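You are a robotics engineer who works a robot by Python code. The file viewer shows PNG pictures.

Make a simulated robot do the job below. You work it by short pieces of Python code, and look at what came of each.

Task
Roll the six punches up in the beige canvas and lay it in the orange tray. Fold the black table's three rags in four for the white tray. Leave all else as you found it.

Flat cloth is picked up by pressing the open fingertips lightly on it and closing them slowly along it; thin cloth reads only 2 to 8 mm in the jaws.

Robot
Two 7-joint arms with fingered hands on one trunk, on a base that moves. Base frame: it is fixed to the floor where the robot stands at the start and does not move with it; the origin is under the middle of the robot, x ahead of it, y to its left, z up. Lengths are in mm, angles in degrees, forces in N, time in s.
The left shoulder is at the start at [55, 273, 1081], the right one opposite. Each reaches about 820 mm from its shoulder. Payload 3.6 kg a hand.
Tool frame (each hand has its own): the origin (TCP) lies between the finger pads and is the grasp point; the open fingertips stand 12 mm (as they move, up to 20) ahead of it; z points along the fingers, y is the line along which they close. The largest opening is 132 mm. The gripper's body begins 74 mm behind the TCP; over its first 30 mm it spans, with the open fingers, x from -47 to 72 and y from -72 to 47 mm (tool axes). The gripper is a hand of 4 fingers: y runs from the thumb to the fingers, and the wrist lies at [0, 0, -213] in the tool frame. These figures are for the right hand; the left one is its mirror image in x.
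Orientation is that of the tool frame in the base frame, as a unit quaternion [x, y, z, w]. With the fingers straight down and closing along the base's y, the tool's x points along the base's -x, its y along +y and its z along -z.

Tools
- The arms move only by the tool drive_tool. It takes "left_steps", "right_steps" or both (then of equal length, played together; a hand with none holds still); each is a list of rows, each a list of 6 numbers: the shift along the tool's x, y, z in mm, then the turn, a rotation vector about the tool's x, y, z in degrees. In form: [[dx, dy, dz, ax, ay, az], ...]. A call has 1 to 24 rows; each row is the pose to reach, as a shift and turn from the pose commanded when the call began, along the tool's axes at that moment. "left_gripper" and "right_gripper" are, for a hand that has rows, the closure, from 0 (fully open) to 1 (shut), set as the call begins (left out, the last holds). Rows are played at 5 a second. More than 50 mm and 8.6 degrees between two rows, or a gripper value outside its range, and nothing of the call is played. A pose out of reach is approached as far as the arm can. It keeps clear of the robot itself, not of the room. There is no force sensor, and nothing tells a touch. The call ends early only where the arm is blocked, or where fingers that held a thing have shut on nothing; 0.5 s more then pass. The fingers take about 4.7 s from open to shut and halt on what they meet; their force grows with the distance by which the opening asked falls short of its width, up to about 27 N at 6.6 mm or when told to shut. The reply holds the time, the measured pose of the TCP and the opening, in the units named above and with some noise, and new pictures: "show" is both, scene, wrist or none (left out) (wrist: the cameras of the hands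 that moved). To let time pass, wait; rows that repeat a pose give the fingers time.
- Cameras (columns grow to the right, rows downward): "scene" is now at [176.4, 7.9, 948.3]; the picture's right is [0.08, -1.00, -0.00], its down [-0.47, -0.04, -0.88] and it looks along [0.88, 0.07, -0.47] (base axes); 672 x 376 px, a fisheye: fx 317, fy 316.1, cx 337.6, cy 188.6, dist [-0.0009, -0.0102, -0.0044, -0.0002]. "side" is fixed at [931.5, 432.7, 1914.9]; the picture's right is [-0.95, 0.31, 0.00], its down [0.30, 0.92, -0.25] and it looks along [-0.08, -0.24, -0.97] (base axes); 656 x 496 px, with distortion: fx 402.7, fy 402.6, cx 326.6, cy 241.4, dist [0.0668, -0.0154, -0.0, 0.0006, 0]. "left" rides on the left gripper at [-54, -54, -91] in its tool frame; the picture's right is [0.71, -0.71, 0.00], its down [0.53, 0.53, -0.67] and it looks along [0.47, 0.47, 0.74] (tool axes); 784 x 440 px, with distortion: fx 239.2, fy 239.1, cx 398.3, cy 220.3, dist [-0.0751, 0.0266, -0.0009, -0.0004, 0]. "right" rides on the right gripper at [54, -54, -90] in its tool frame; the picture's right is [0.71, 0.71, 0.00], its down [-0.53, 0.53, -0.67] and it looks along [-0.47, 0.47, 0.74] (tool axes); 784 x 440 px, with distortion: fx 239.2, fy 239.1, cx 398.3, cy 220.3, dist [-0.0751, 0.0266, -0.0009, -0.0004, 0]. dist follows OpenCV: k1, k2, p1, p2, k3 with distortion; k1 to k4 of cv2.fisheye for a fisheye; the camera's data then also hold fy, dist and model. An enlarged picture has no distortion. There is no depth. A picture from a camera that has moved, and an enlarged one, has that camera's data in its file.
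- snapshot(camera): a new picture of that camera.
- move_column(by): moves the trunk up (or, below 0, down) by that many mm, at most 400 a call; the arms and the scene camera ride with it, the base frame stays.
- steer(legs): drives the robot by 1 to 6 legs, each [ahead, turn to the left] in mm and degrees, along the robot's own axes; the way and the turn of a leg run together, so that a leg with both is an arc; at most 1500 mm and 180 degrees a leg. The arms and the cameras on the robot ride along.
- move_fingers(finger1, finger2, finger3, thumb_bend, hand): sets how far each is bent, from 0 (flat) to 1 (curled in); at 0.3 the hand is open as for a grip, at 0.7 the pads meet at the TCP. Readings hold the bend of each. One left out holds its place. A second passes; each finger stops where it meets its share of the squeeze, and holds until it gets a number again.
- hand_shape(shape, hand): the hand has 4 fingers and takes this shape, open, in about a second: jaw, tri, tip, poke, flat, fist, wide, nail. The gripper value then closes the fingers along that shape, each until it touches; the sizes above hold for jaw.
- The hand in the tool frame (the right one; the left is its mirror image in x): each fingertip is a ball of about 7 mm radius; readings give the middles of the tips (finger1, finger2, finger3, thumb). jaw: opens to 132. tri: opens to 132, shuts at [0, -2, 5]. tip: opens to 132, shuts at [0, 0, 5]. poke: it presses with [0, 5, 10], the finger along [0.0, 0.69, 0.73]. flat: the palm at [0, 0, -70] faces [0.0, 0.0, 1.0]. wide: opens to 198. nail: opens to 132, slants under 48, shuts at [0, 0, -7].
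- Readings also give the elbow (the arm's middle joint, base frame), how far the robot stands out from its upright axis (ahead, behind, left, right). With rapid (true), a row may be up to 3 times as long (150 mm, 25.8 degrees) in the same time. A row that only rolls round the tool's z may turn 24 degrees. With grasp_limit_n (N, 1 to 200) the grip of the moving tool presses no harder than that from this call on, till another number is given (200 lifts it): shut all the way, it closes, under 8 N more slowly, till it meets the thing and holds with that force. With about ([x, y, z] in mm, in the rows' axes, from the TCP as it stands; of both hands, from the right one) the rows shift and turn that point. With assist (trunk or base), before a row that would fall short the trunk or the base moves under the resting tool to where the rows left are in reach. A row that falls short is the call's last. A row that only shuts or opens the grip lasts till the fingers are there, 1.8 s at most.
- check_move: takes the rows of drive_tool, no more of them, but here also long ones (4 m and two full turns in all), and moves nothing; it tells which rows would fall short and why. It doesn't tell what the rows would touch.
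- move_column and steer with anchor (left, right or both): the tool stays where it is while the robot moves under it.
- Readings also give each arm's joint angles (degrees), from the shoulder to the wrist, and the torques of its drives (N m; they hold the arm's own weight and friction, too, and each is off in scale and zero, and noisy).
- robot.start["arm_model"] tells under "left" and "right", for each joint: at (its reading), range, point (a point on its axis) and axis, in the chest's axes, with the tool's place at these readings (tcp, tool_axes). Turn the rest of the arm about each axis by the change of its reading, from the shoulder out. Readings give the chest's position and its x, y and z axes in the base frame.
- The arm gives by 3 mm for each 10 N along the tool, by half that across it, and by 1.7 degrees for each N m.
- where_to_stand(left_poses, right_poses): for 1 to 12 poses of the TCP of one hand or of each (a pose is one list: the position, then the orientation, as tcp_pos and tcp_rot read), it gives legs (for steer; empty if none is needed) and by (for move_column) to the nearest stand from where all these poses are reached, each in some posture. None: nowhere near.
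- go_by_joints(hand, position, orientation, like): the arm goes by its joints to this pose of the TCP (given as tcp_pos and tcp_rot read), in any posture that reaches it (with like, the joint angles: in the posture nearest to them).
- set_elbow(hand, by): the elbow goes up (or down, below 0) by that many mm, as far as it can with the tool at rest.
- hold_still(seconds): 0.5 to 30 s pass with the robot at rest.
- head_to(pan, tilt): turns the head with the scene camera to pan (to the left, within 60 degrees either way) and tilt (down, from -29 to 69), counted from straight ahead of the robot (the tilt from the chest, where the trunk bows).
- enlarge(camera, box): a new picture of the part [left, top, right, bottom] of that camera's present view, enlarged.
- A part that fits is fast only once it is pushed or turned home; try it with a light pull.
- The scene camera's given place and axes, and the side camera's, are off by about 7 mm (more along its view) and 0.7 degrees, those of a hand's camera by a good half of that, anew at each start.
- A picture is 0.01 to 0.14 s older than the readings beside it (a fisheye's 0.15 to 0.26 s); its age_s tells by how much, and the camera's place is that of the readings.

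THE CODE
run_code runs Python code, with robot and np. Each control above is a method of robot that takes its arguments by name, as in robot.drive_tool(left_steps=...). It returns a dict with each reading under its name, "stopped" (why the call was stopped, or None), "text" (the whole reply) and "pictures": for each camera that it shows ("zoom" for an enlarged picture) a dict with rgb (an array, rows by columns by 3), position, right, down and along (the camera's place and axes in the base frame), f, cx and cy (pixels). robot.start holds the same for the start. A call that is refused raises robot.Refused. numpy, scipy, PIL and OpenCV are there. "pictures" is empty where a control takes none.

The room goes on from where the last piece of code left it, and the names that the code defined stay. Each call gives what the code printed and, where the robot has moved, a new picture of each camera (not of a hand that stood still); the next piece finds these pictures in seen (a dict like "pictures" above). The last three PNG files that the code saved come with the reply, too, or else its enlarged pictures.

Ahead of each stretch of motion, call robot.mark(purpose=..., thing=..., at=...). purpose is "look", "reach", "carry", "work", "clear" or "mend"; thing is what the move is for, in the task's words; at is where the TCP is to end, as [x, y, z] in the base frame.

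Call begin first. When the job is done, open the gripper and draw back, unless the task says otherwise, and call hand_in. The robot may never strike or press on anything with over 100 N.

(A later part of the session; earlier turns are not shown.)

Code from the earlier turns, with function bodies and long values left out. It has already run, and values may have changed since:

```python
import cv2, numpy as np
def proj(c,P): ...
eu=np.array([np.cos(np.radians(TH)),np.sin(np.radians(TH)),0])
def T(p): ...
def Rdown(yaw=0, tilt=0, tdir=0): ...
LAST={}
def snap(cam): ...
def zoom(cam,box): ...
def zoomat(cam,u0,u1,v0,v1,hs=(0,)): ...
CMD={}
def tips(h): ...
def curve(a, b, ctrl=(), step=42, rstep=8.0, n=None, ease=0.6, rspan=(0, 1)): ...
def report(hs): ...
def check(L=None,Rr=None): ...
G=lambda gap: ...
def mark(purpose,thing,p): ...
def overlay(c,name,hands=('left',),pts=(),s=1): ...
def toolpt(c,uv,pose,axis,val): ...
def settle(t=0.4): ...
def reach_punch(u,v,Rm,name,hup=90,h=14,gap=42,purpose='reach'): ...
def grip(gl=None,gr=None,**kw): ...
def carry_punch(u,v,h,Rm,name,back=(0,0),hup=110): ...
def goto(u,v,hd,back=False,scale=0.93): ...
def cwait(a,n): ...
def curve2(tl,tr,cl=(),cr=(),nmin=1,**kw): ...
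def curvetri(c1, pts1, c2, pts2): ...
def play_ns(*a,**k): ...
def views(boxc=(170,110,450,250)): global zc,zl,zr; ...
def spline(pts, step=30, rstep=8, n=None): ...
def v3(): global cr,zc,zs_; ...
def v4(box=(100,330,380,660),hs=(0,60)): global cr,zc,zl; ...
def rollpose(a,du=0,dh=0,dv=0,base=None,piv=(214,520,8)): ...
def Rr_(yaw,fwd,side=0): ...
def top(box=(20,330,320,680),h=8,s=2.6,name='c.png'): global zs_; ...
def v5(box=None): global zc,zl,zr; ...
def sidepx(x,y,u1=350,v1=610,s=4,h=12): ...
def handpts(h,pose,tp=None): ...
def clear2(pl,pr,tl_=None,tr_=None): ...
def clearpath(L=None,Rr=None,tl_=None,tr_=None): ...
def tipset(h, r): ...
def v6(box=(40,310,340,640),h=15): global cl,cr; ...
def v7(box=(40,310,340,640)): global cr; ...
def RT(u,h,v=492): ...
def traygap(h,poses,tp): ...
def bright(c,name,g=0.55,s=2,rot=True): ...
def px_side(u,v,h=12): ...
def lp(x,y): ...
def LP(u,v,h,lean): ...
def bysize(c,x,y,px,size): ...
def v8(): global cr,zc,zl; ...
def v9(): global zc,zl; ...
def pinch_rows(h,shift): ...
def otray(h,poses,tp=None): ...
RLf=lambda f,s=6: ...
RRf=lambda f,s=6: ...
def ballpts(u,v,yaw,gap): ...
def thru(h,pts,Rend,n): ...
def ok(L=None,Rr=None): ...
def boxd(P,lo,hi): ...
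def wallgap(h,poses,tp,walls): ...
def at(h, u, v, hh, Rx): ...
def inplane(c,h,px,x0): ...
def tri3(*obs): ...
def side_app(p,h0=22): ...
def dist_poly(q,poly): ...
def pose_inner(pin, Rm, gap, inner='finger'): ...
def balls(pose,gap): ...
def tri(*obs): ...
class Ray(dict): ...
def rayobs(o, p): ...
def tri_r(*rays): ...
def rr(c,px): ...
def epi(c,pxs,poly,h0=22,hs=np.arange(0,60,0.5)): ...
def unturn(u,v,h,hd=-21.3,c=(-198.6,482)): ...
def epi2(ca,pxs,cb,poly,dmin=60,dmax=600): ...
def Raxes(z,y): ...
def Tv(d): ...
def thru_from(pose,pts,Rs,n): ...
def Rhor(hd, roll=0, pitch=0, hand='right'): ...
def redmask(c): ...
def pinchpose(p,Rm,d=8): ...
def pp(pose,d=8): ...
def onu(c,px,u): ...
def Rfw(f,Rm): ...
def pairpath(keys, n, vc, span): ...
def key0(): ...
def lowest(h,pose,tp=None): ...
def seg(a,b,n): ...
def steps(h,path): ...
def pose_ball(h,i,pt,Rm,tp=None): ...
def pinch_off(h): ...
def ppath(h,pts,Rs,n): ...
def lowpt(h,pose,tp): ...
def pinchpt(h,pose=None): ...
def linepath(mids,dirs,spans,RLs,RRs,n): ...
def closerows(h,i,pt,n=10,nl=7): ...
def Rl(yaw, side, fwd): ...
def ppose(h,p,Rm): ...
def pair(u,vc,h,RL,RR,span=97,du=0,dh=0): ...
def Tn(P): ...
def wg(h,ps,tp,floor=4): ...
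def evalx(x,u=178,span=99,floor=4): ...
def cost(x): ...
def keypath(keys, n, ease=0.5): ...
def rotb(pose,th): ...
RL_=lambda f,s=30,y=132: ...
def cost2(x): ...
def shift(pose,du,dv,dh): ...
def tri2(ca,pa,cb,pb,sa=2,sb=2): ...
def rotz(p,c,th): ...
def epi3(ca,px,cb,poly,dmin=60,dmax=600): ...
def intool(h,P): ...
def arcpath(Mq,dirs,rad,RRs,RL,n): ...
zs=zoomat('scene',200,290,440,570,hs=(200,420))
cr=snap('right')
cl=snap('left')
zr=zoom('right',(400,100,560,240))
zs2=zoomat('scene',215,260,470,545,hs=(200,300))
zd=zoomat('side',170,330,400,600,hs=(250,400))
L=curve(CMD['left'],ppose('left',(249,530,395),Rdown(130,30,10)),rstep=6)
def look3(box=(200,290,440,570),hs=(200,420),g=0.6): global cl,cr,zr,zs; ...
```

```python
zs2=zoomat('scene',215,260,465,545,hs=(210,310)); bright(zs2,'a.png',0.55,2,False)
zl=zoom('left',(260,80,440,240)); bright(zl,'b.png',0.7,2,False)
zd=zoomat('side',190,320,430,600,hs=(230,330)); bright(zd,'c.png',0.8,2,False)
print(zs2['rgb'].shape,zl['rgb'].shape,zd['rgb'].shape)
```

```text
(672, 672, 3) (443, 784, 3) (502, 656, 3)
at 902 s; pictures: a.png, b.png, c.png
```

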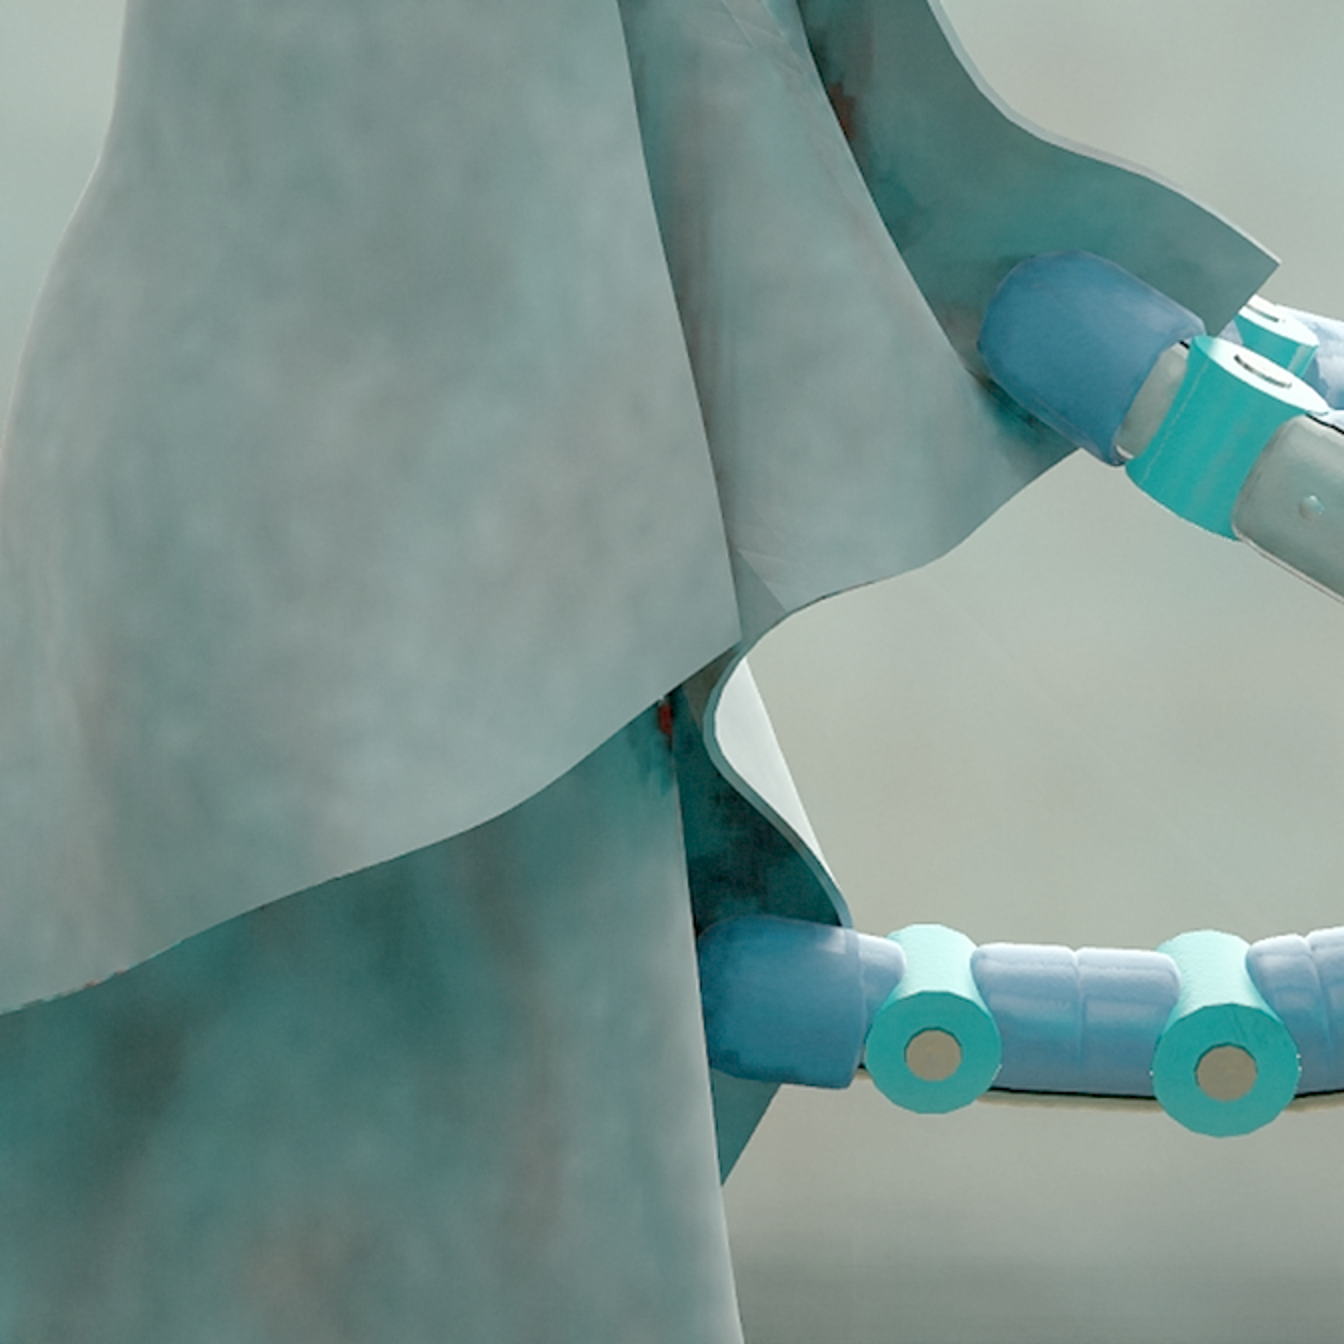

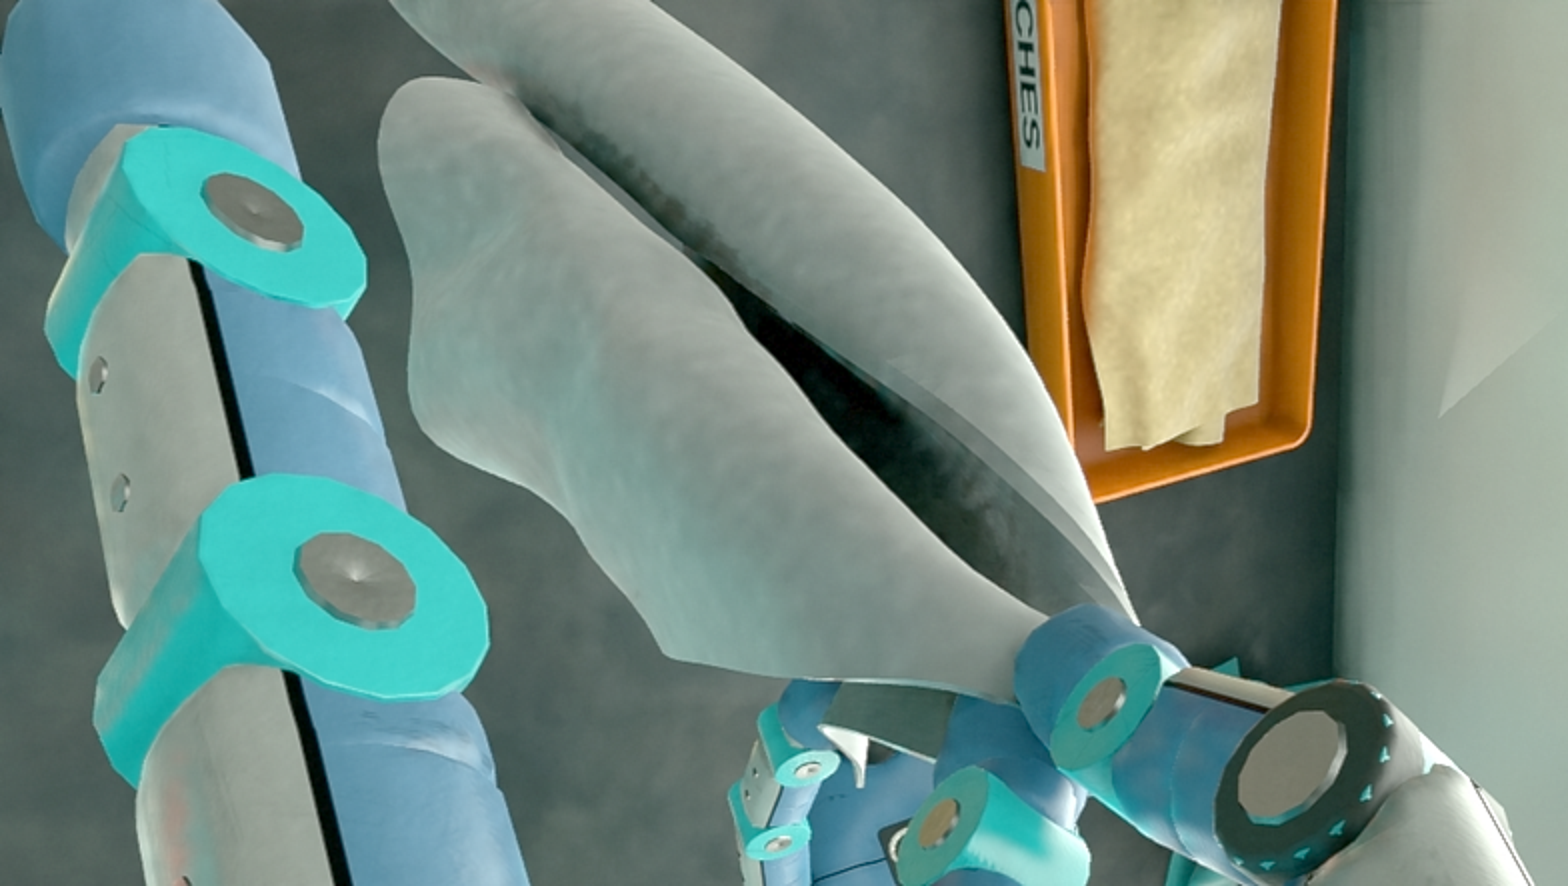

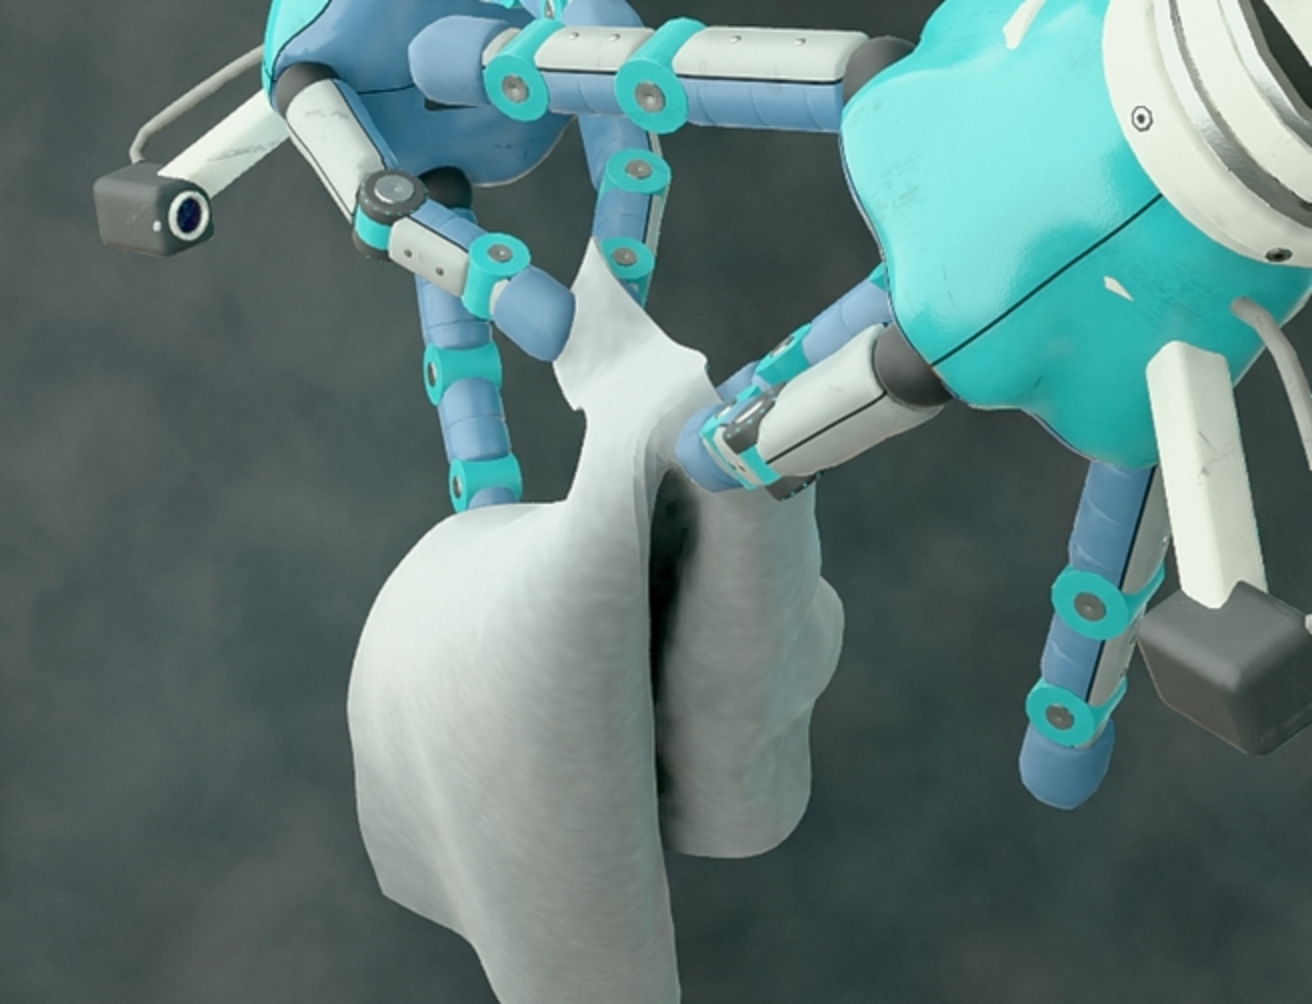

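```python
print('K2 tip',tri2(zs2,(741,640),zl,(667,656)))
print('K1 tip',tri2(zs2,(1280,263),zl,(860,787)), tri2(zs2,(1280,263),zd,(594,236)))
lowedge=np.array([(667,656),(620,585),(570,520),(530,488),(470,465),(425,435),(408,390),(412,300)])/2
epi2(zs2,np.array([(660,700),(500,815),(260,907),(60,1000)])/2,zl,lowedge,150,400)
hem=np.array([(667,656),(790,677),(900,680),(1015,700)])/2
epi2(zs2,np.array([(715,480),(675,280),(620,10)])/2,zl,hem,150,400)
# right finger2 ball as seen by both
print('f2',tri2(zs2,(1050,325),zl,(808,712)),T(tips('right'))[1])
for px in [(672,700),(690,900),(720,1180),(740,1340)]:
    o,d=rr(zs2,np.array(px)/2); t=(250-T(o)[0])/(d@eu); print(px,T(o+t*d))
```

```text
K2 tip (array([226.8, 490.9, 265.4]), [10.6, 10.6])
K1 tip (array([253.3, 452.2, 289.4]), [1.1, 1.1]) (array([253.9, 453.7, 288.5]), [0.7, 0.7])
[330. 350.] 0.0 [221.4 506.4 256.2]
[250.  407.5] 0.1 [210.2 517.9 249.8]
[130.  453.5] 0.2 [206.2 535.8 243.6]
[ 30. 500.] 27.7 [209.  552.1 235.1]
[357.5 240. ] 49.4 [226.4 502.3 273.3]
[337.5 140. ] 37.5 [225.  505.5 289.9]
[310.   5.] 19.1 [223.5 509.9 311.8]
f2 (array([247.8, 471.8, 285.1]), [2.7, 2.7]) [257.1 475.9 284.7]
(672, 700) [250.  507.7 249.1]
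(690, 900) [250.  506.  230.8]
(720, 1180) [250.  503.2 205. ]
(740, 1340) [250.  501.4 190.1]
at 902 s; pictures: none, as the robot has not moved
```

```python
poly=np.array([(741,640),(660,700),(570,770),(500,815),(260,907)])/2
epi2(zr,np.array([(800,586),(830,577),(860,570),(925,560)])/2,zs2,poly,60,300)
o,d=rr(zs2,np.array((741,640))/2)
for u in range(225,260,5):
    t=(u-T(o)[0])/(d@eu); P=o+t*d; print(T(P),(proj(zr,P)*2).round(),(proj(zl,P)*2).round(),(proj(zd,P)*2).round())
zr2=zoom('right',(430,150,520,210)); bright(zr2,'a.png',0.5,2,False)
```

```text
[400. 293.] 6.4 [240.4 500.7 257.9]
[415.  288.5] 0.0 [237.3 503.9 255.1]
[430. 285.] 0.7 [233.1 507.8 252.8]
[462.5 280. ] 0.0 [221.7 517.3 247.9]
[225.  500.1 260.3] [826. 649.] [606. 554.] [737. 461.]
[230.  500.4 259.2] [820. 629.] [630. 542.] [714. 466.]
[235.  500.6 258.1] [814. 607.] [655. 530.] [691. 471.]
[240.  500.9 256.9] [808. 585.] [678. 519.] [669. 476.]
[245.  501.2 255.8] [801. 561.] [702. 508.] [646. 480.]
[250.  501.4 254.6] [793. 536.] [725. 497.] [623. 485.]
[255.  501.7 253.5] [786. 509.] [747. 486.] [600. 490.]
at 902 s; pictures: a.png
```

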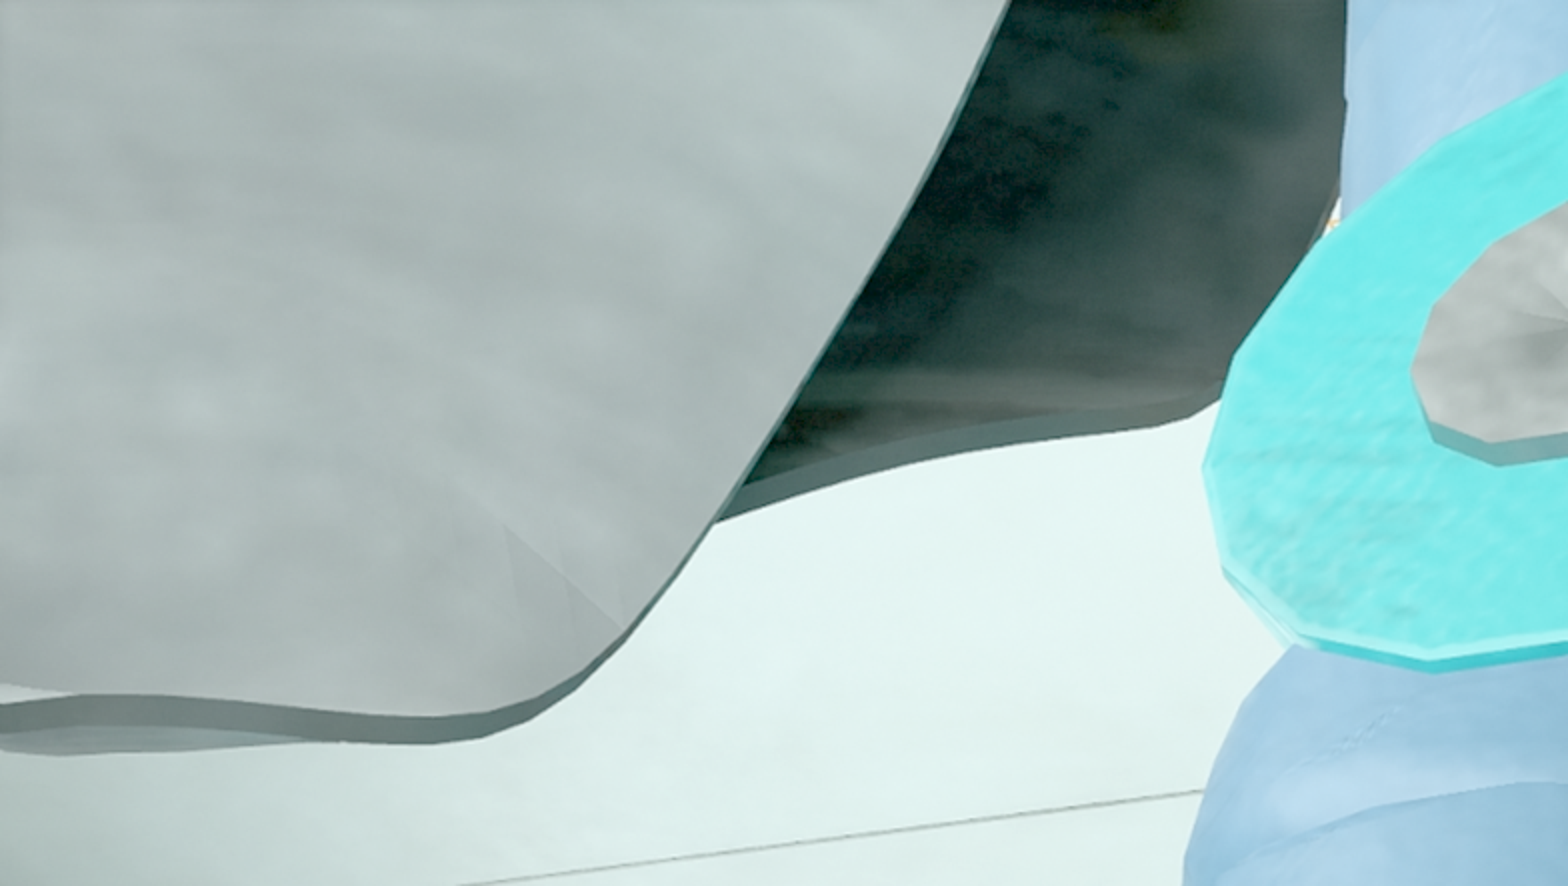

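```python
cr=snap('right'); bright(cr,'a.png',0.6,2,False)
zs=zoomat('scene',200,290,440,600,hs=(60,300)); bright(zs,'b.png',0.7,2,False)
for r_ in (-10,-5,0,5):
    for hd in (98,108,118):
        ps=ppose('right',(245,485,279),Rhor(hd,r_,-26)); P=T(ps[0]+ps[1].apply(np.array(LAST['right_fingertips'])))
        print(r_,hd,P[0].round(),ok(None,curve(CMD['right'],ps)).strip()[:60].replace('\n',' '))
```

```text
-10 98 [258. 517. 212.] every row is in reach right fingertips at the last pose, as 
-10 108 [252. 519. 212.] every row is in reach right fingertips at the last pose, as 
-10 118 [246. 520. 212.] every row is in reach right fingertips at the last pose, as 
-5 98 [251. 517. 211.] every row is in reach right fingertips at the last pose, as 
-5 108 [246. 518. 211.] every row is in reach right fingertips at the last pose, as 
-5 118 [240. 517. 211.] every row is in reach right fingertips at the last pose, as 
0 98 [245. 516. 210.] every row is in reach right fingertips at the last pose, as 
0 108 [239. 516. 210.] every row is in reach right fingertips at the last pose, as 
0 118 [234. 514. 210.] every row is in reach right fingertips at the last pose, as 
5 98 [238. 516. 210.] every row is in reach right fingertips at the last pose, as 
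5 108 [233. 514. 210.] every row is in reach right fingertips at the last pose, as 
5 118 [228. 511. 210.] every row is in reach right fingertips at the last pose, as
at 902 s; pictures: scene, side, a.png, b.png
```

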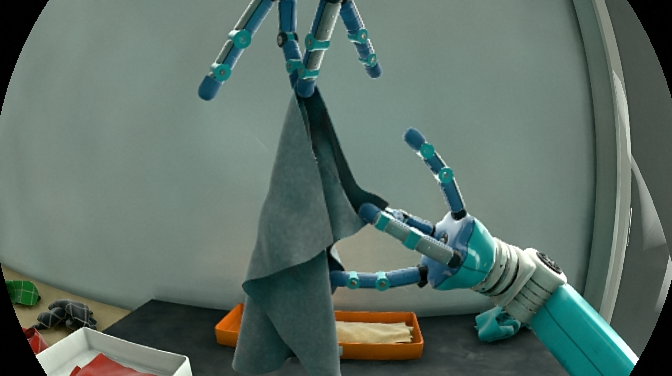

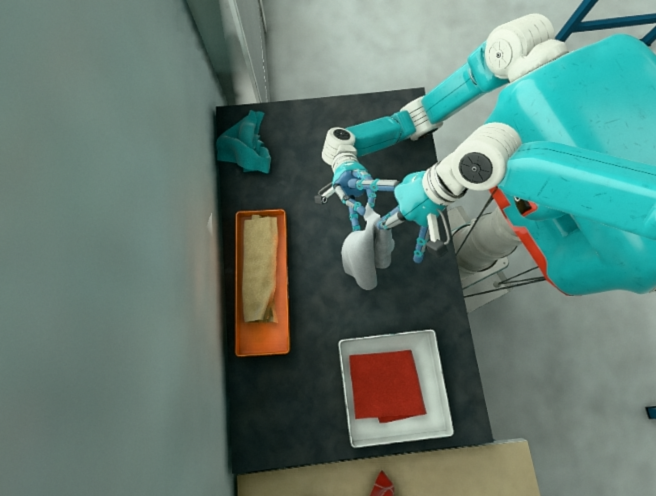

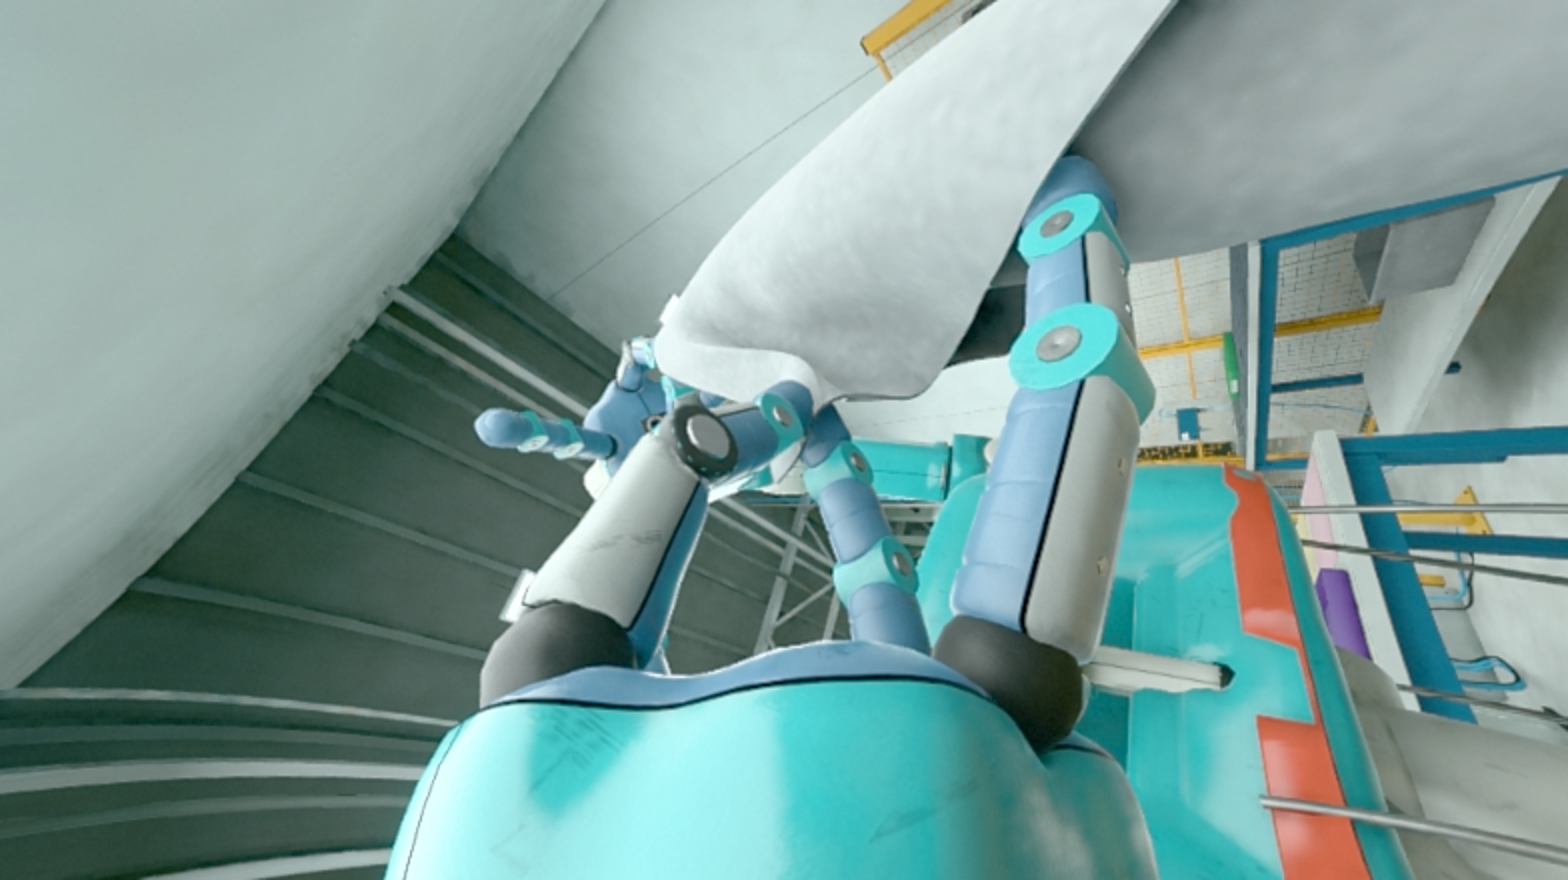

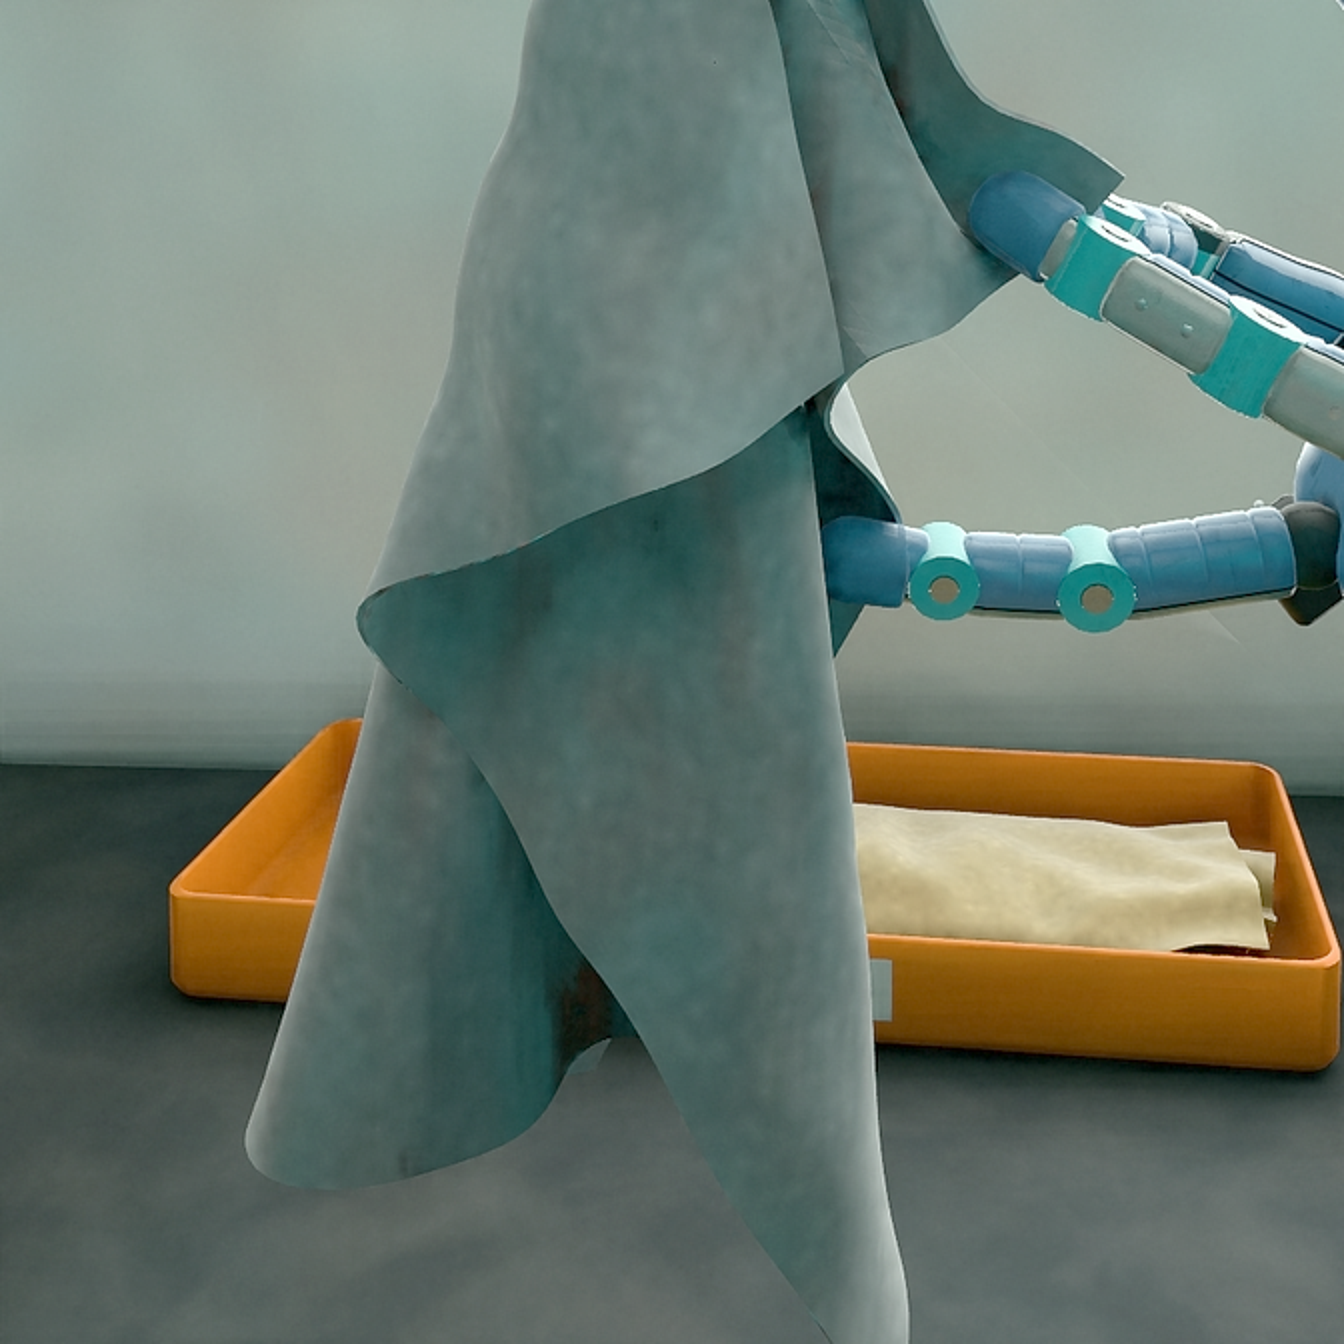

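```python
polyh=np.array([(808,420),(822,550),(835,660),(855,820),(868,940),(880,1150)])/2
epi2(cr,np.array([(1140,258),(1230,243),(1300,228),(1400,208),(1500,187)])/2,zs,polyh,60,300)
print(T(cr['position']))
```

```text
[570. 129.] 0.2 [257.4 504.2 208.6]
[615.  121.5] 0.4 [256.6 502.4 195. ]
[650. 114.] 0.2 [256.6 501.4 186.4]
[700. 104.] 0.0 [256.1 500.2 176.7]
[750.   93.5] 0.4 [255.5 499.4 169.6]
[337.7 414.7 200.4]
at 902 s; pictures: none, as the robot has not moved
```

```python
tgt=ppose('right',(245,488,279),Rhor(98,-10,-26))
c1=ppose('right',(247,461,287),Rhor(98,-10,-26))[0]
Rr=curve(CMD['right'],tgt,ctrl=[c1],step=8)
print(len(Rr),[round(float(np.linalg.norm(pinchpt('right',p)-pinchpt('left')))) for p in Rr])
mark('work','grey rag',Rr[-1][0])
play_ns(None,Rr)
look3(box=(200,290,440,590),hs=(170,410))
```

```text
5 [125, 125, 124, 124, 123]
right tcp [249.2 482.4 276.2] err [-0.3 -0.4 -0.1] rot err 0.5 gap 0.0 tip h [212.2 278.9 344.3 279. ] q [  12.    8.    2.  107.  117.  -64. -170.]
at 906 s; pictures: scene, right, side, a.png, b.png, c.png
```

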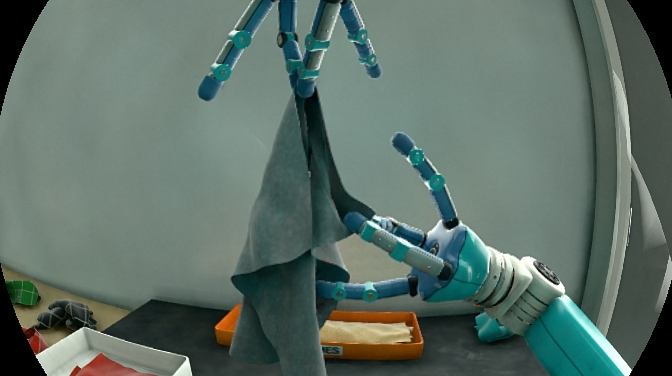

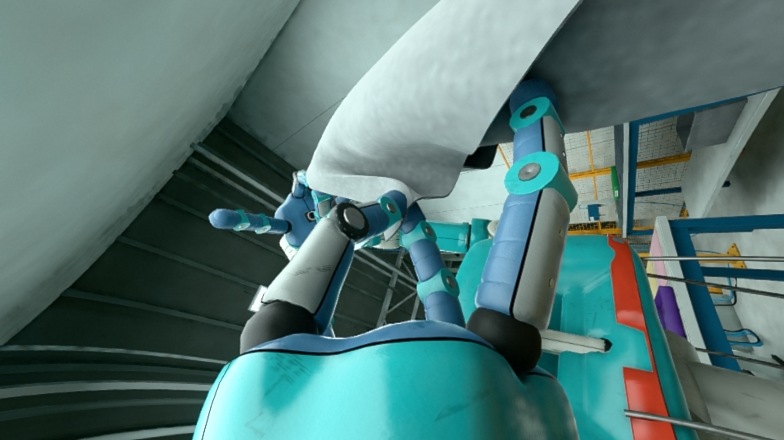

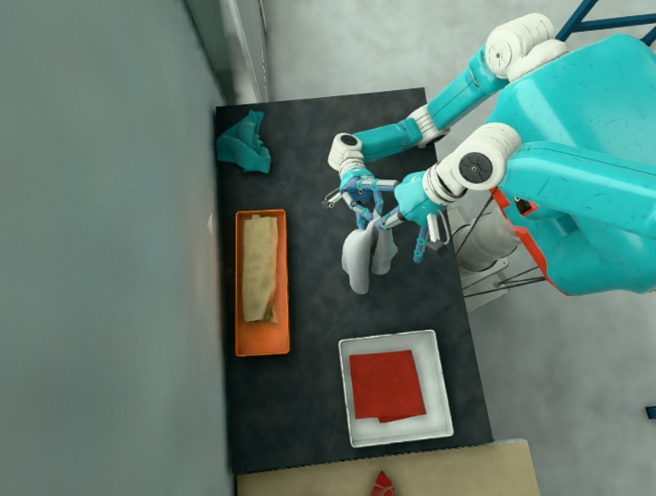

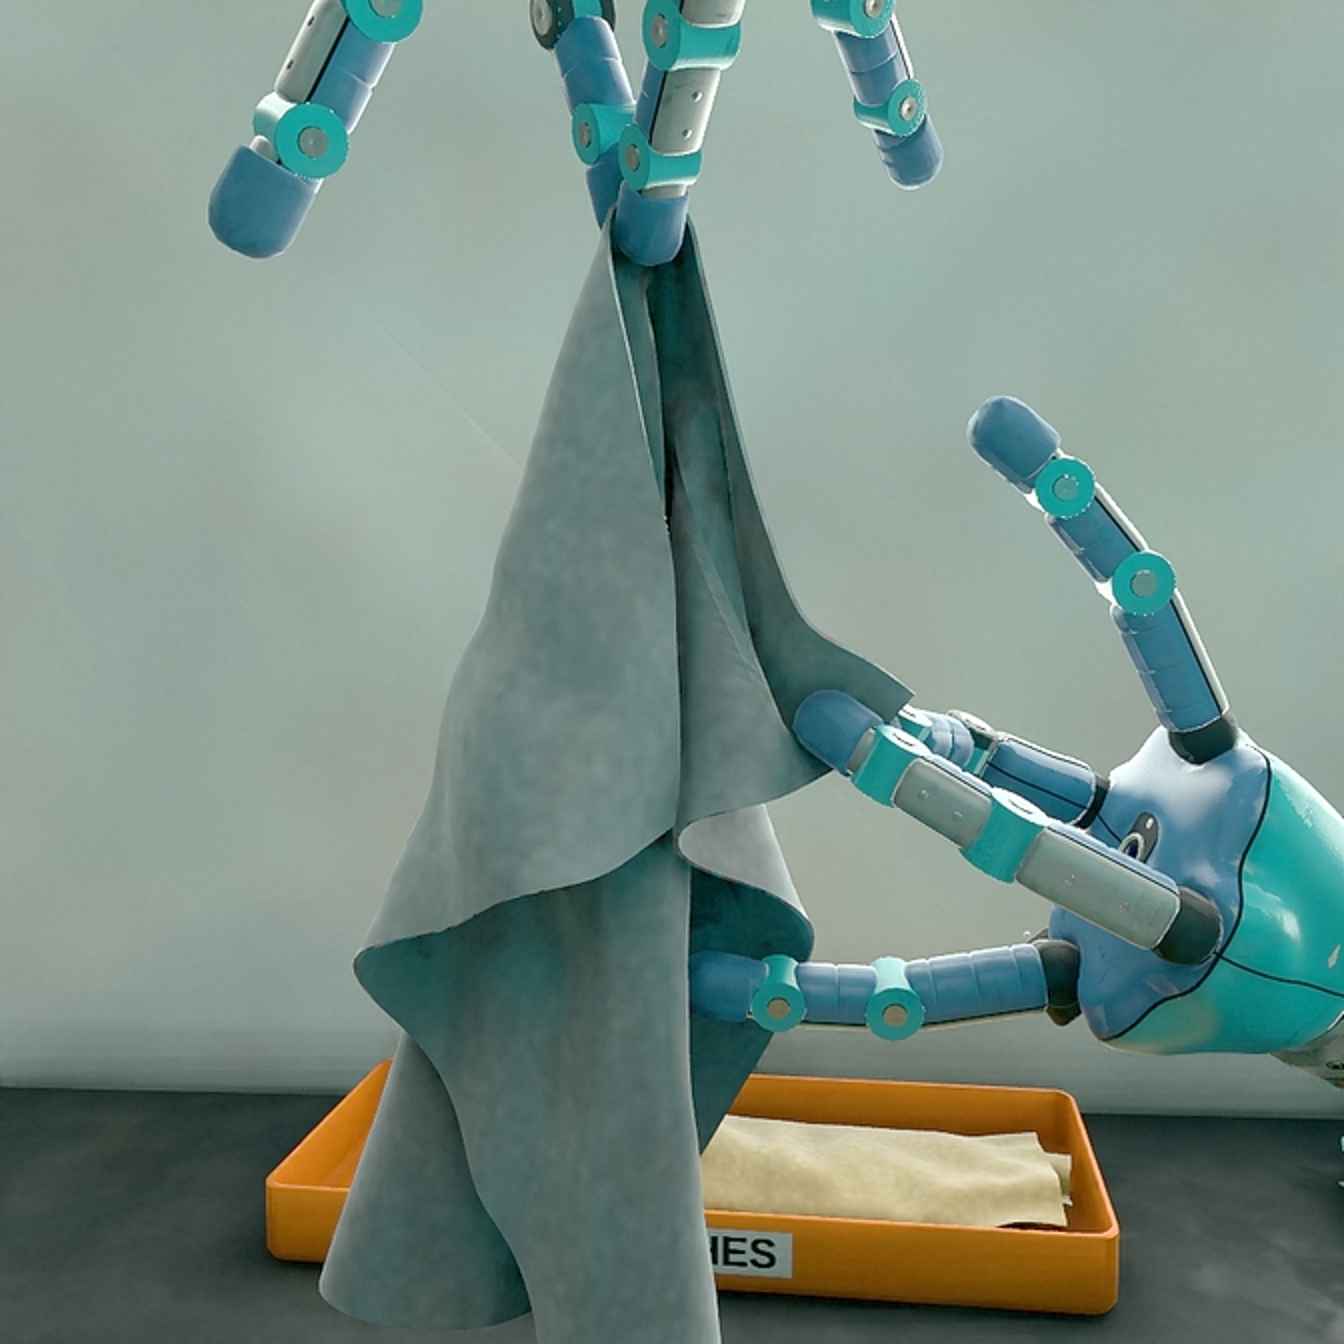

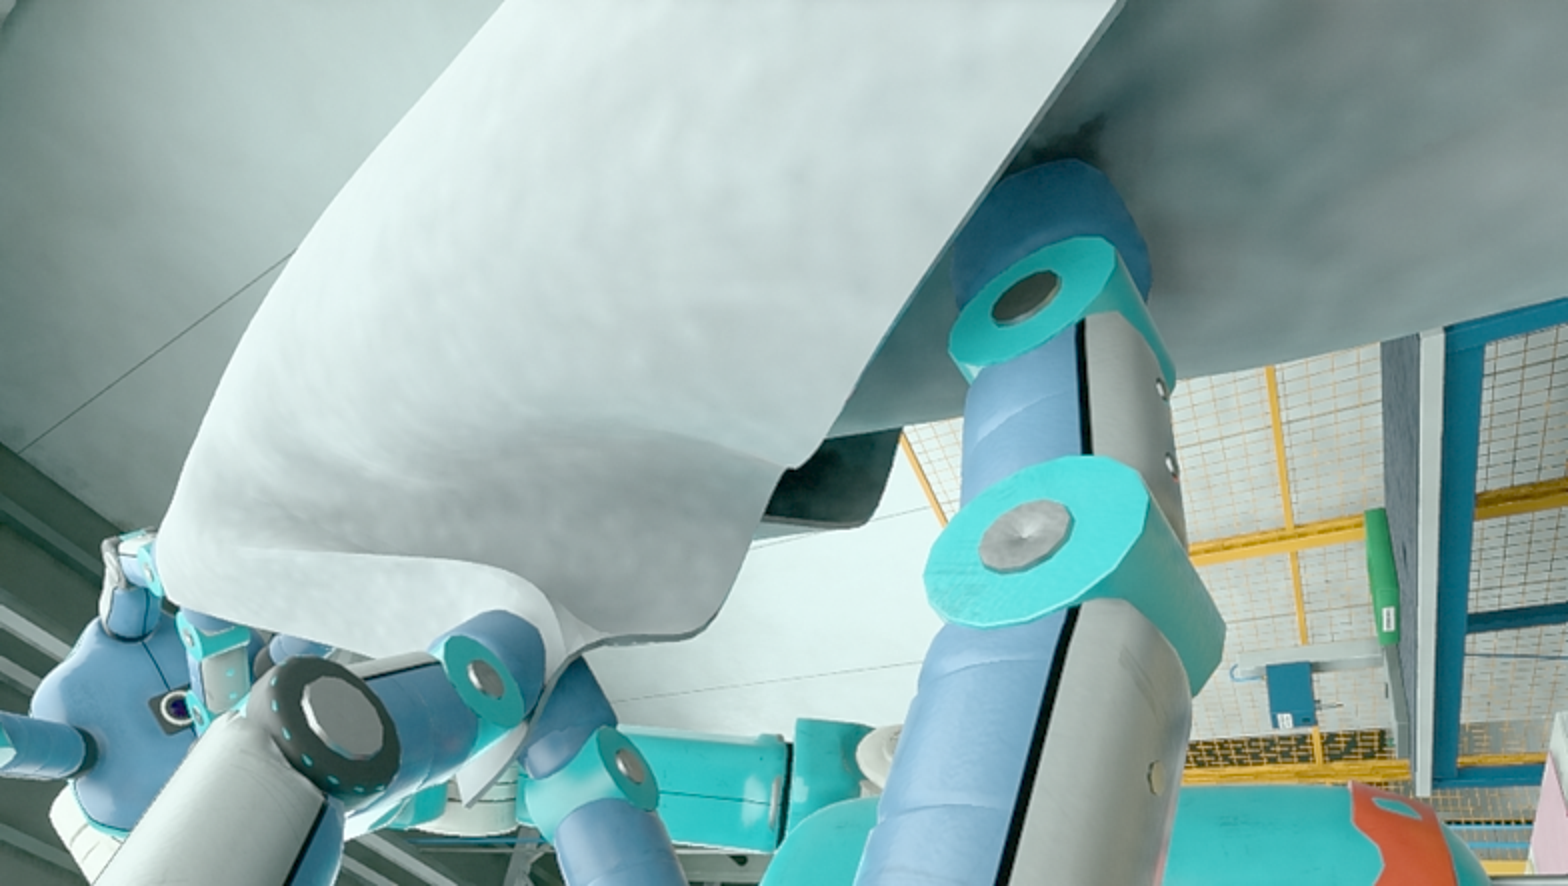

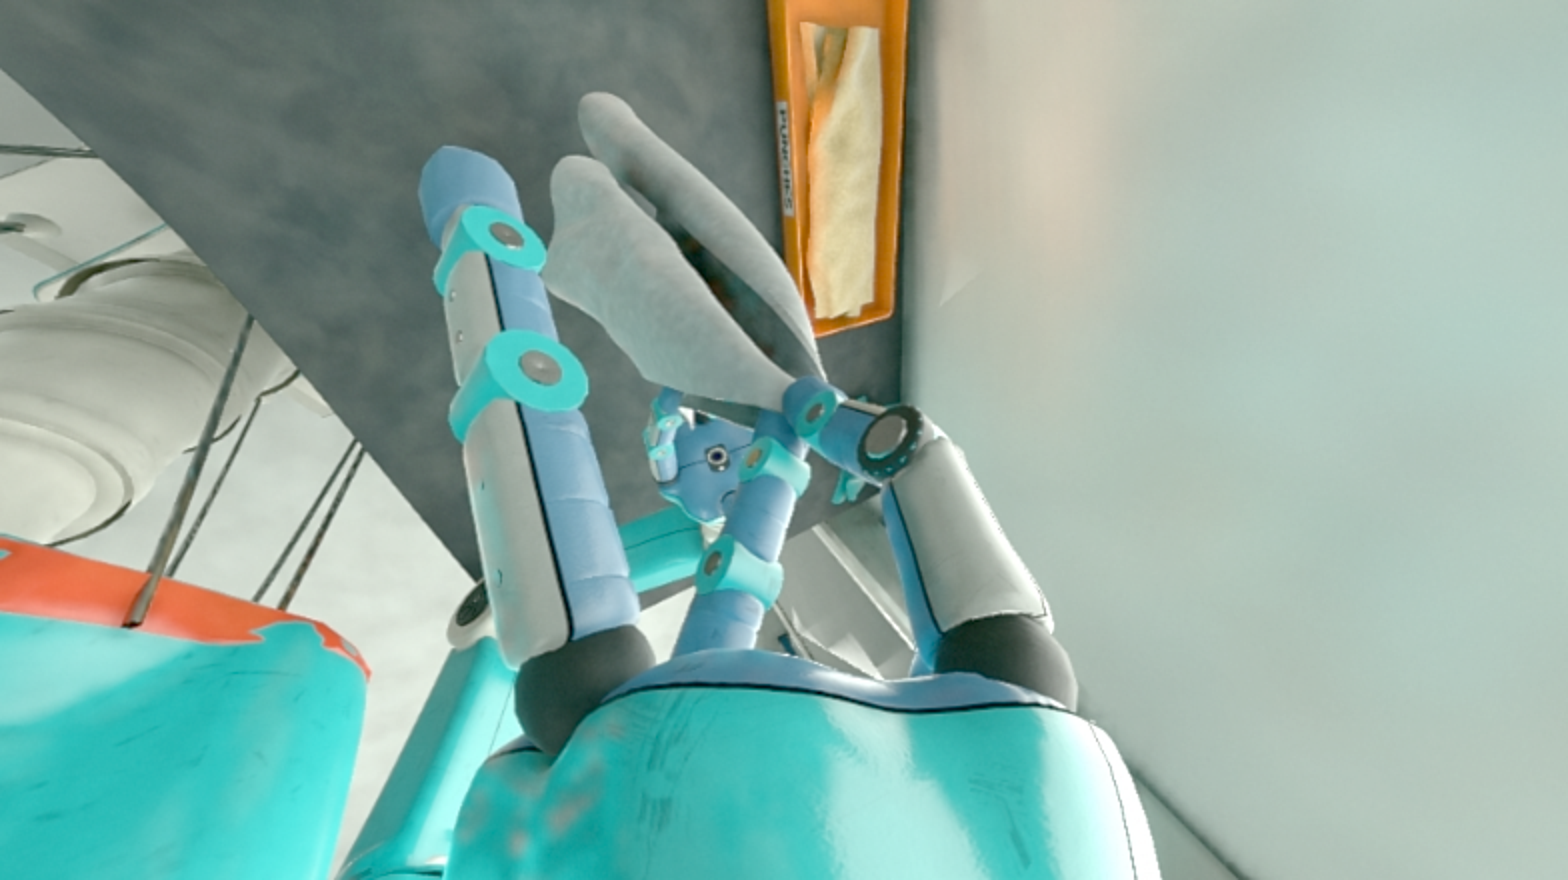

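```python
am=robot.start['arm_model']['right']
print([j['range'] for j in (am['joints'] if isinstance(am,dict) and 'joints' in am else am)] if True else '')
for hd in (70,85,98,115):
    for pt in (-38,-46,-54):
        for r_ in (-10,):
            ps=ppose('right',(250,484,280),Rhor(hd,r_,pt)); P=T(ps[0]+ps[1].apply(np.array(LAST['right_fingertips'])))
            print(hd,pt,r_,P[0].round(),ok(None,curve(CMD['right'],ps)).strip()[:150].replace('\n',' '))
```

```text
Traceback (most recent call last):
  File "code437", line 2, in <module>
    print([j['range'] for j in (am['joints'] if isinstance(am,dict) and 'joints' in am else am)] if True else '')
           ~^^^^^^^^^
TypeError: string indices must be integers, not 'str'
at 906 s; pictures: none, as the robot has not moved
```

```python
print(str(am)[:1200])
for hd in (70,85,98,115):
    for pt in (-38,-46,-54):
        for r_ in (-10,):
            ps=ppose('right',(250,484,280),Rhor(hd,r_,pt)); P=T(ps[0]+ps[1].apply(np.array(LAST['right_fingertips'])))
            print(hd,pt,r_,P[0].round(),ok(None,curve(CMD['right'],ps)).strip()[:170].replace('\n',' '))
```

```text
{'at': [118.99, 48.63, -86.73, 81.59, -60.98, 94.64, 147.09], 'range': [[-66.0, 170.0], [-23.0, 147.0], [-147.0, 147.0], [2.0, 144.0], [-164.0, 164.0], [-115.0, 115.0], [-172.0, 172.0]], 'point': [[18.8, -214.6, 1.4], [36.4, -273.8, 30.0], [106.2, -309.0, 81.4], [281.6, -364.8, 202.6], [350.3, -302.3, 229.1], [454.6, -138.1, 252.1], [458.7, -138.4, 197.3]], 'axis': [[-0.0003, -0.9553, 0.2955], [0.4854, -0.2585, -0.8352], [0.7458, -0.3761, 0.5499], [-0.5106, 0.2074, 0.8344], [0.5324, 0.8383, 0.1175], [-0.8381, 0.5415, -0.0662], [0.0757, -0.0047, -0.9971]], 'slides': [False, False, False, False, False, False, False], 'tcp': [470.7, -139.1, 39.9], 'tool_axes':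 [[-0.9971, -0.0021, -0.0757], [-0.0018, 1.0, -0.0049], [0.0757, -0.0047, -0.9971]]}
70 -38 -10 [281. 519. 221.] right hand would fall short: row 3, 4, 5 (row 3: the arm would meet the robot's body; short by 1.0 mm and 6.0 degrees; another posture of the arm reaches the last pose; w
70 -46 -10 [284. 526. 228.] right hand would fall short: row 2, 3, 4, 5 (row 2: the arm would meet the robot's body; short by 0.0 mm and 3.0 degrees; another posture of the arm reaches the last pose
70 -54 -10 [286. 533. 235.] right hand would fall short: row 2, 3, 4, 5, 6 (row 2: the arm would meet the robot's body; short by 0.0 mm and 3.0 degrees; another posture of the arm reaches the last p
85 -38 -10 [271. 526. 221.] right hand would fall short: row 3 (row 3: the arm would meet the robot's body; short by 2.0 mm and 7.0 degrees; another posture of the arm reaches the last pose; with as
85 -46 -10 [272. 534. 228.] right hand would fall short: row 3, 4 (row 3: the arm would meet the robot's body; short by 2.0 mm and 9.0 degrees; another posture of the arm reaches the last pose; with
85 -54 -10 [272. 540. 235.] right hand would fall short: row 2, 3, 4, 5 (row 2: the arm would meet the robot's body; short by 1.0 mm and 3.0 degrees; another posture of the arm reaches the last pose
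98 -38 -10 [261. 530. 221.] every row is in reach right fingertips at the last pose, as now bent (base frame): [[784.0, 272.0, 1066.0], [761.0, 232.0, 1126.0], [751.0, 183.0, 1183.0], [766.0, 229.0,
98 -46 -10 [260. 537. 228.] right hand would fall short: row 3 (row 3: the arm would meet the robot's body; short by 3.0 mm and 9.0 degrees; another posture of the arm reaches the last pose; with as
98 -54 -10 [259. 544. 235.] right hand would fall short: row 2, 3, 4 (row 2: the arm would meet the robot's body; short by 1.0 mm and 3.0 degrees; another posture of the arm reaches the last pose; w
115 -38 -10 [247. 531. 221.] every row is in reach right fingertips at the last pose, as now bent (base frame): [[770.0, 276.0, 1066.0], [760.0, 231.0, 1126.0], [765.0, 181.0, 1183.0], [767.0, 229.0,
115 -46 -10 [244. 538. 228.] every row is in reach right fingertips at the last pose, as now bent (base frame): [[769.0, 284.0, 1073.0], [760.0, 231.0, 1126.0], [767.0, 174.0, 1176.0], [767.0, 230.0,
115 -54 -10 [241. 544. 235.] right hand would fall short: row 4, 5 (row 4: the arm would meet the robot's body; short by 1.0 mm and 5.0 degrees; another posture of the arm reaches the last pose; with
at 906 s; pictures: scene, side
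```

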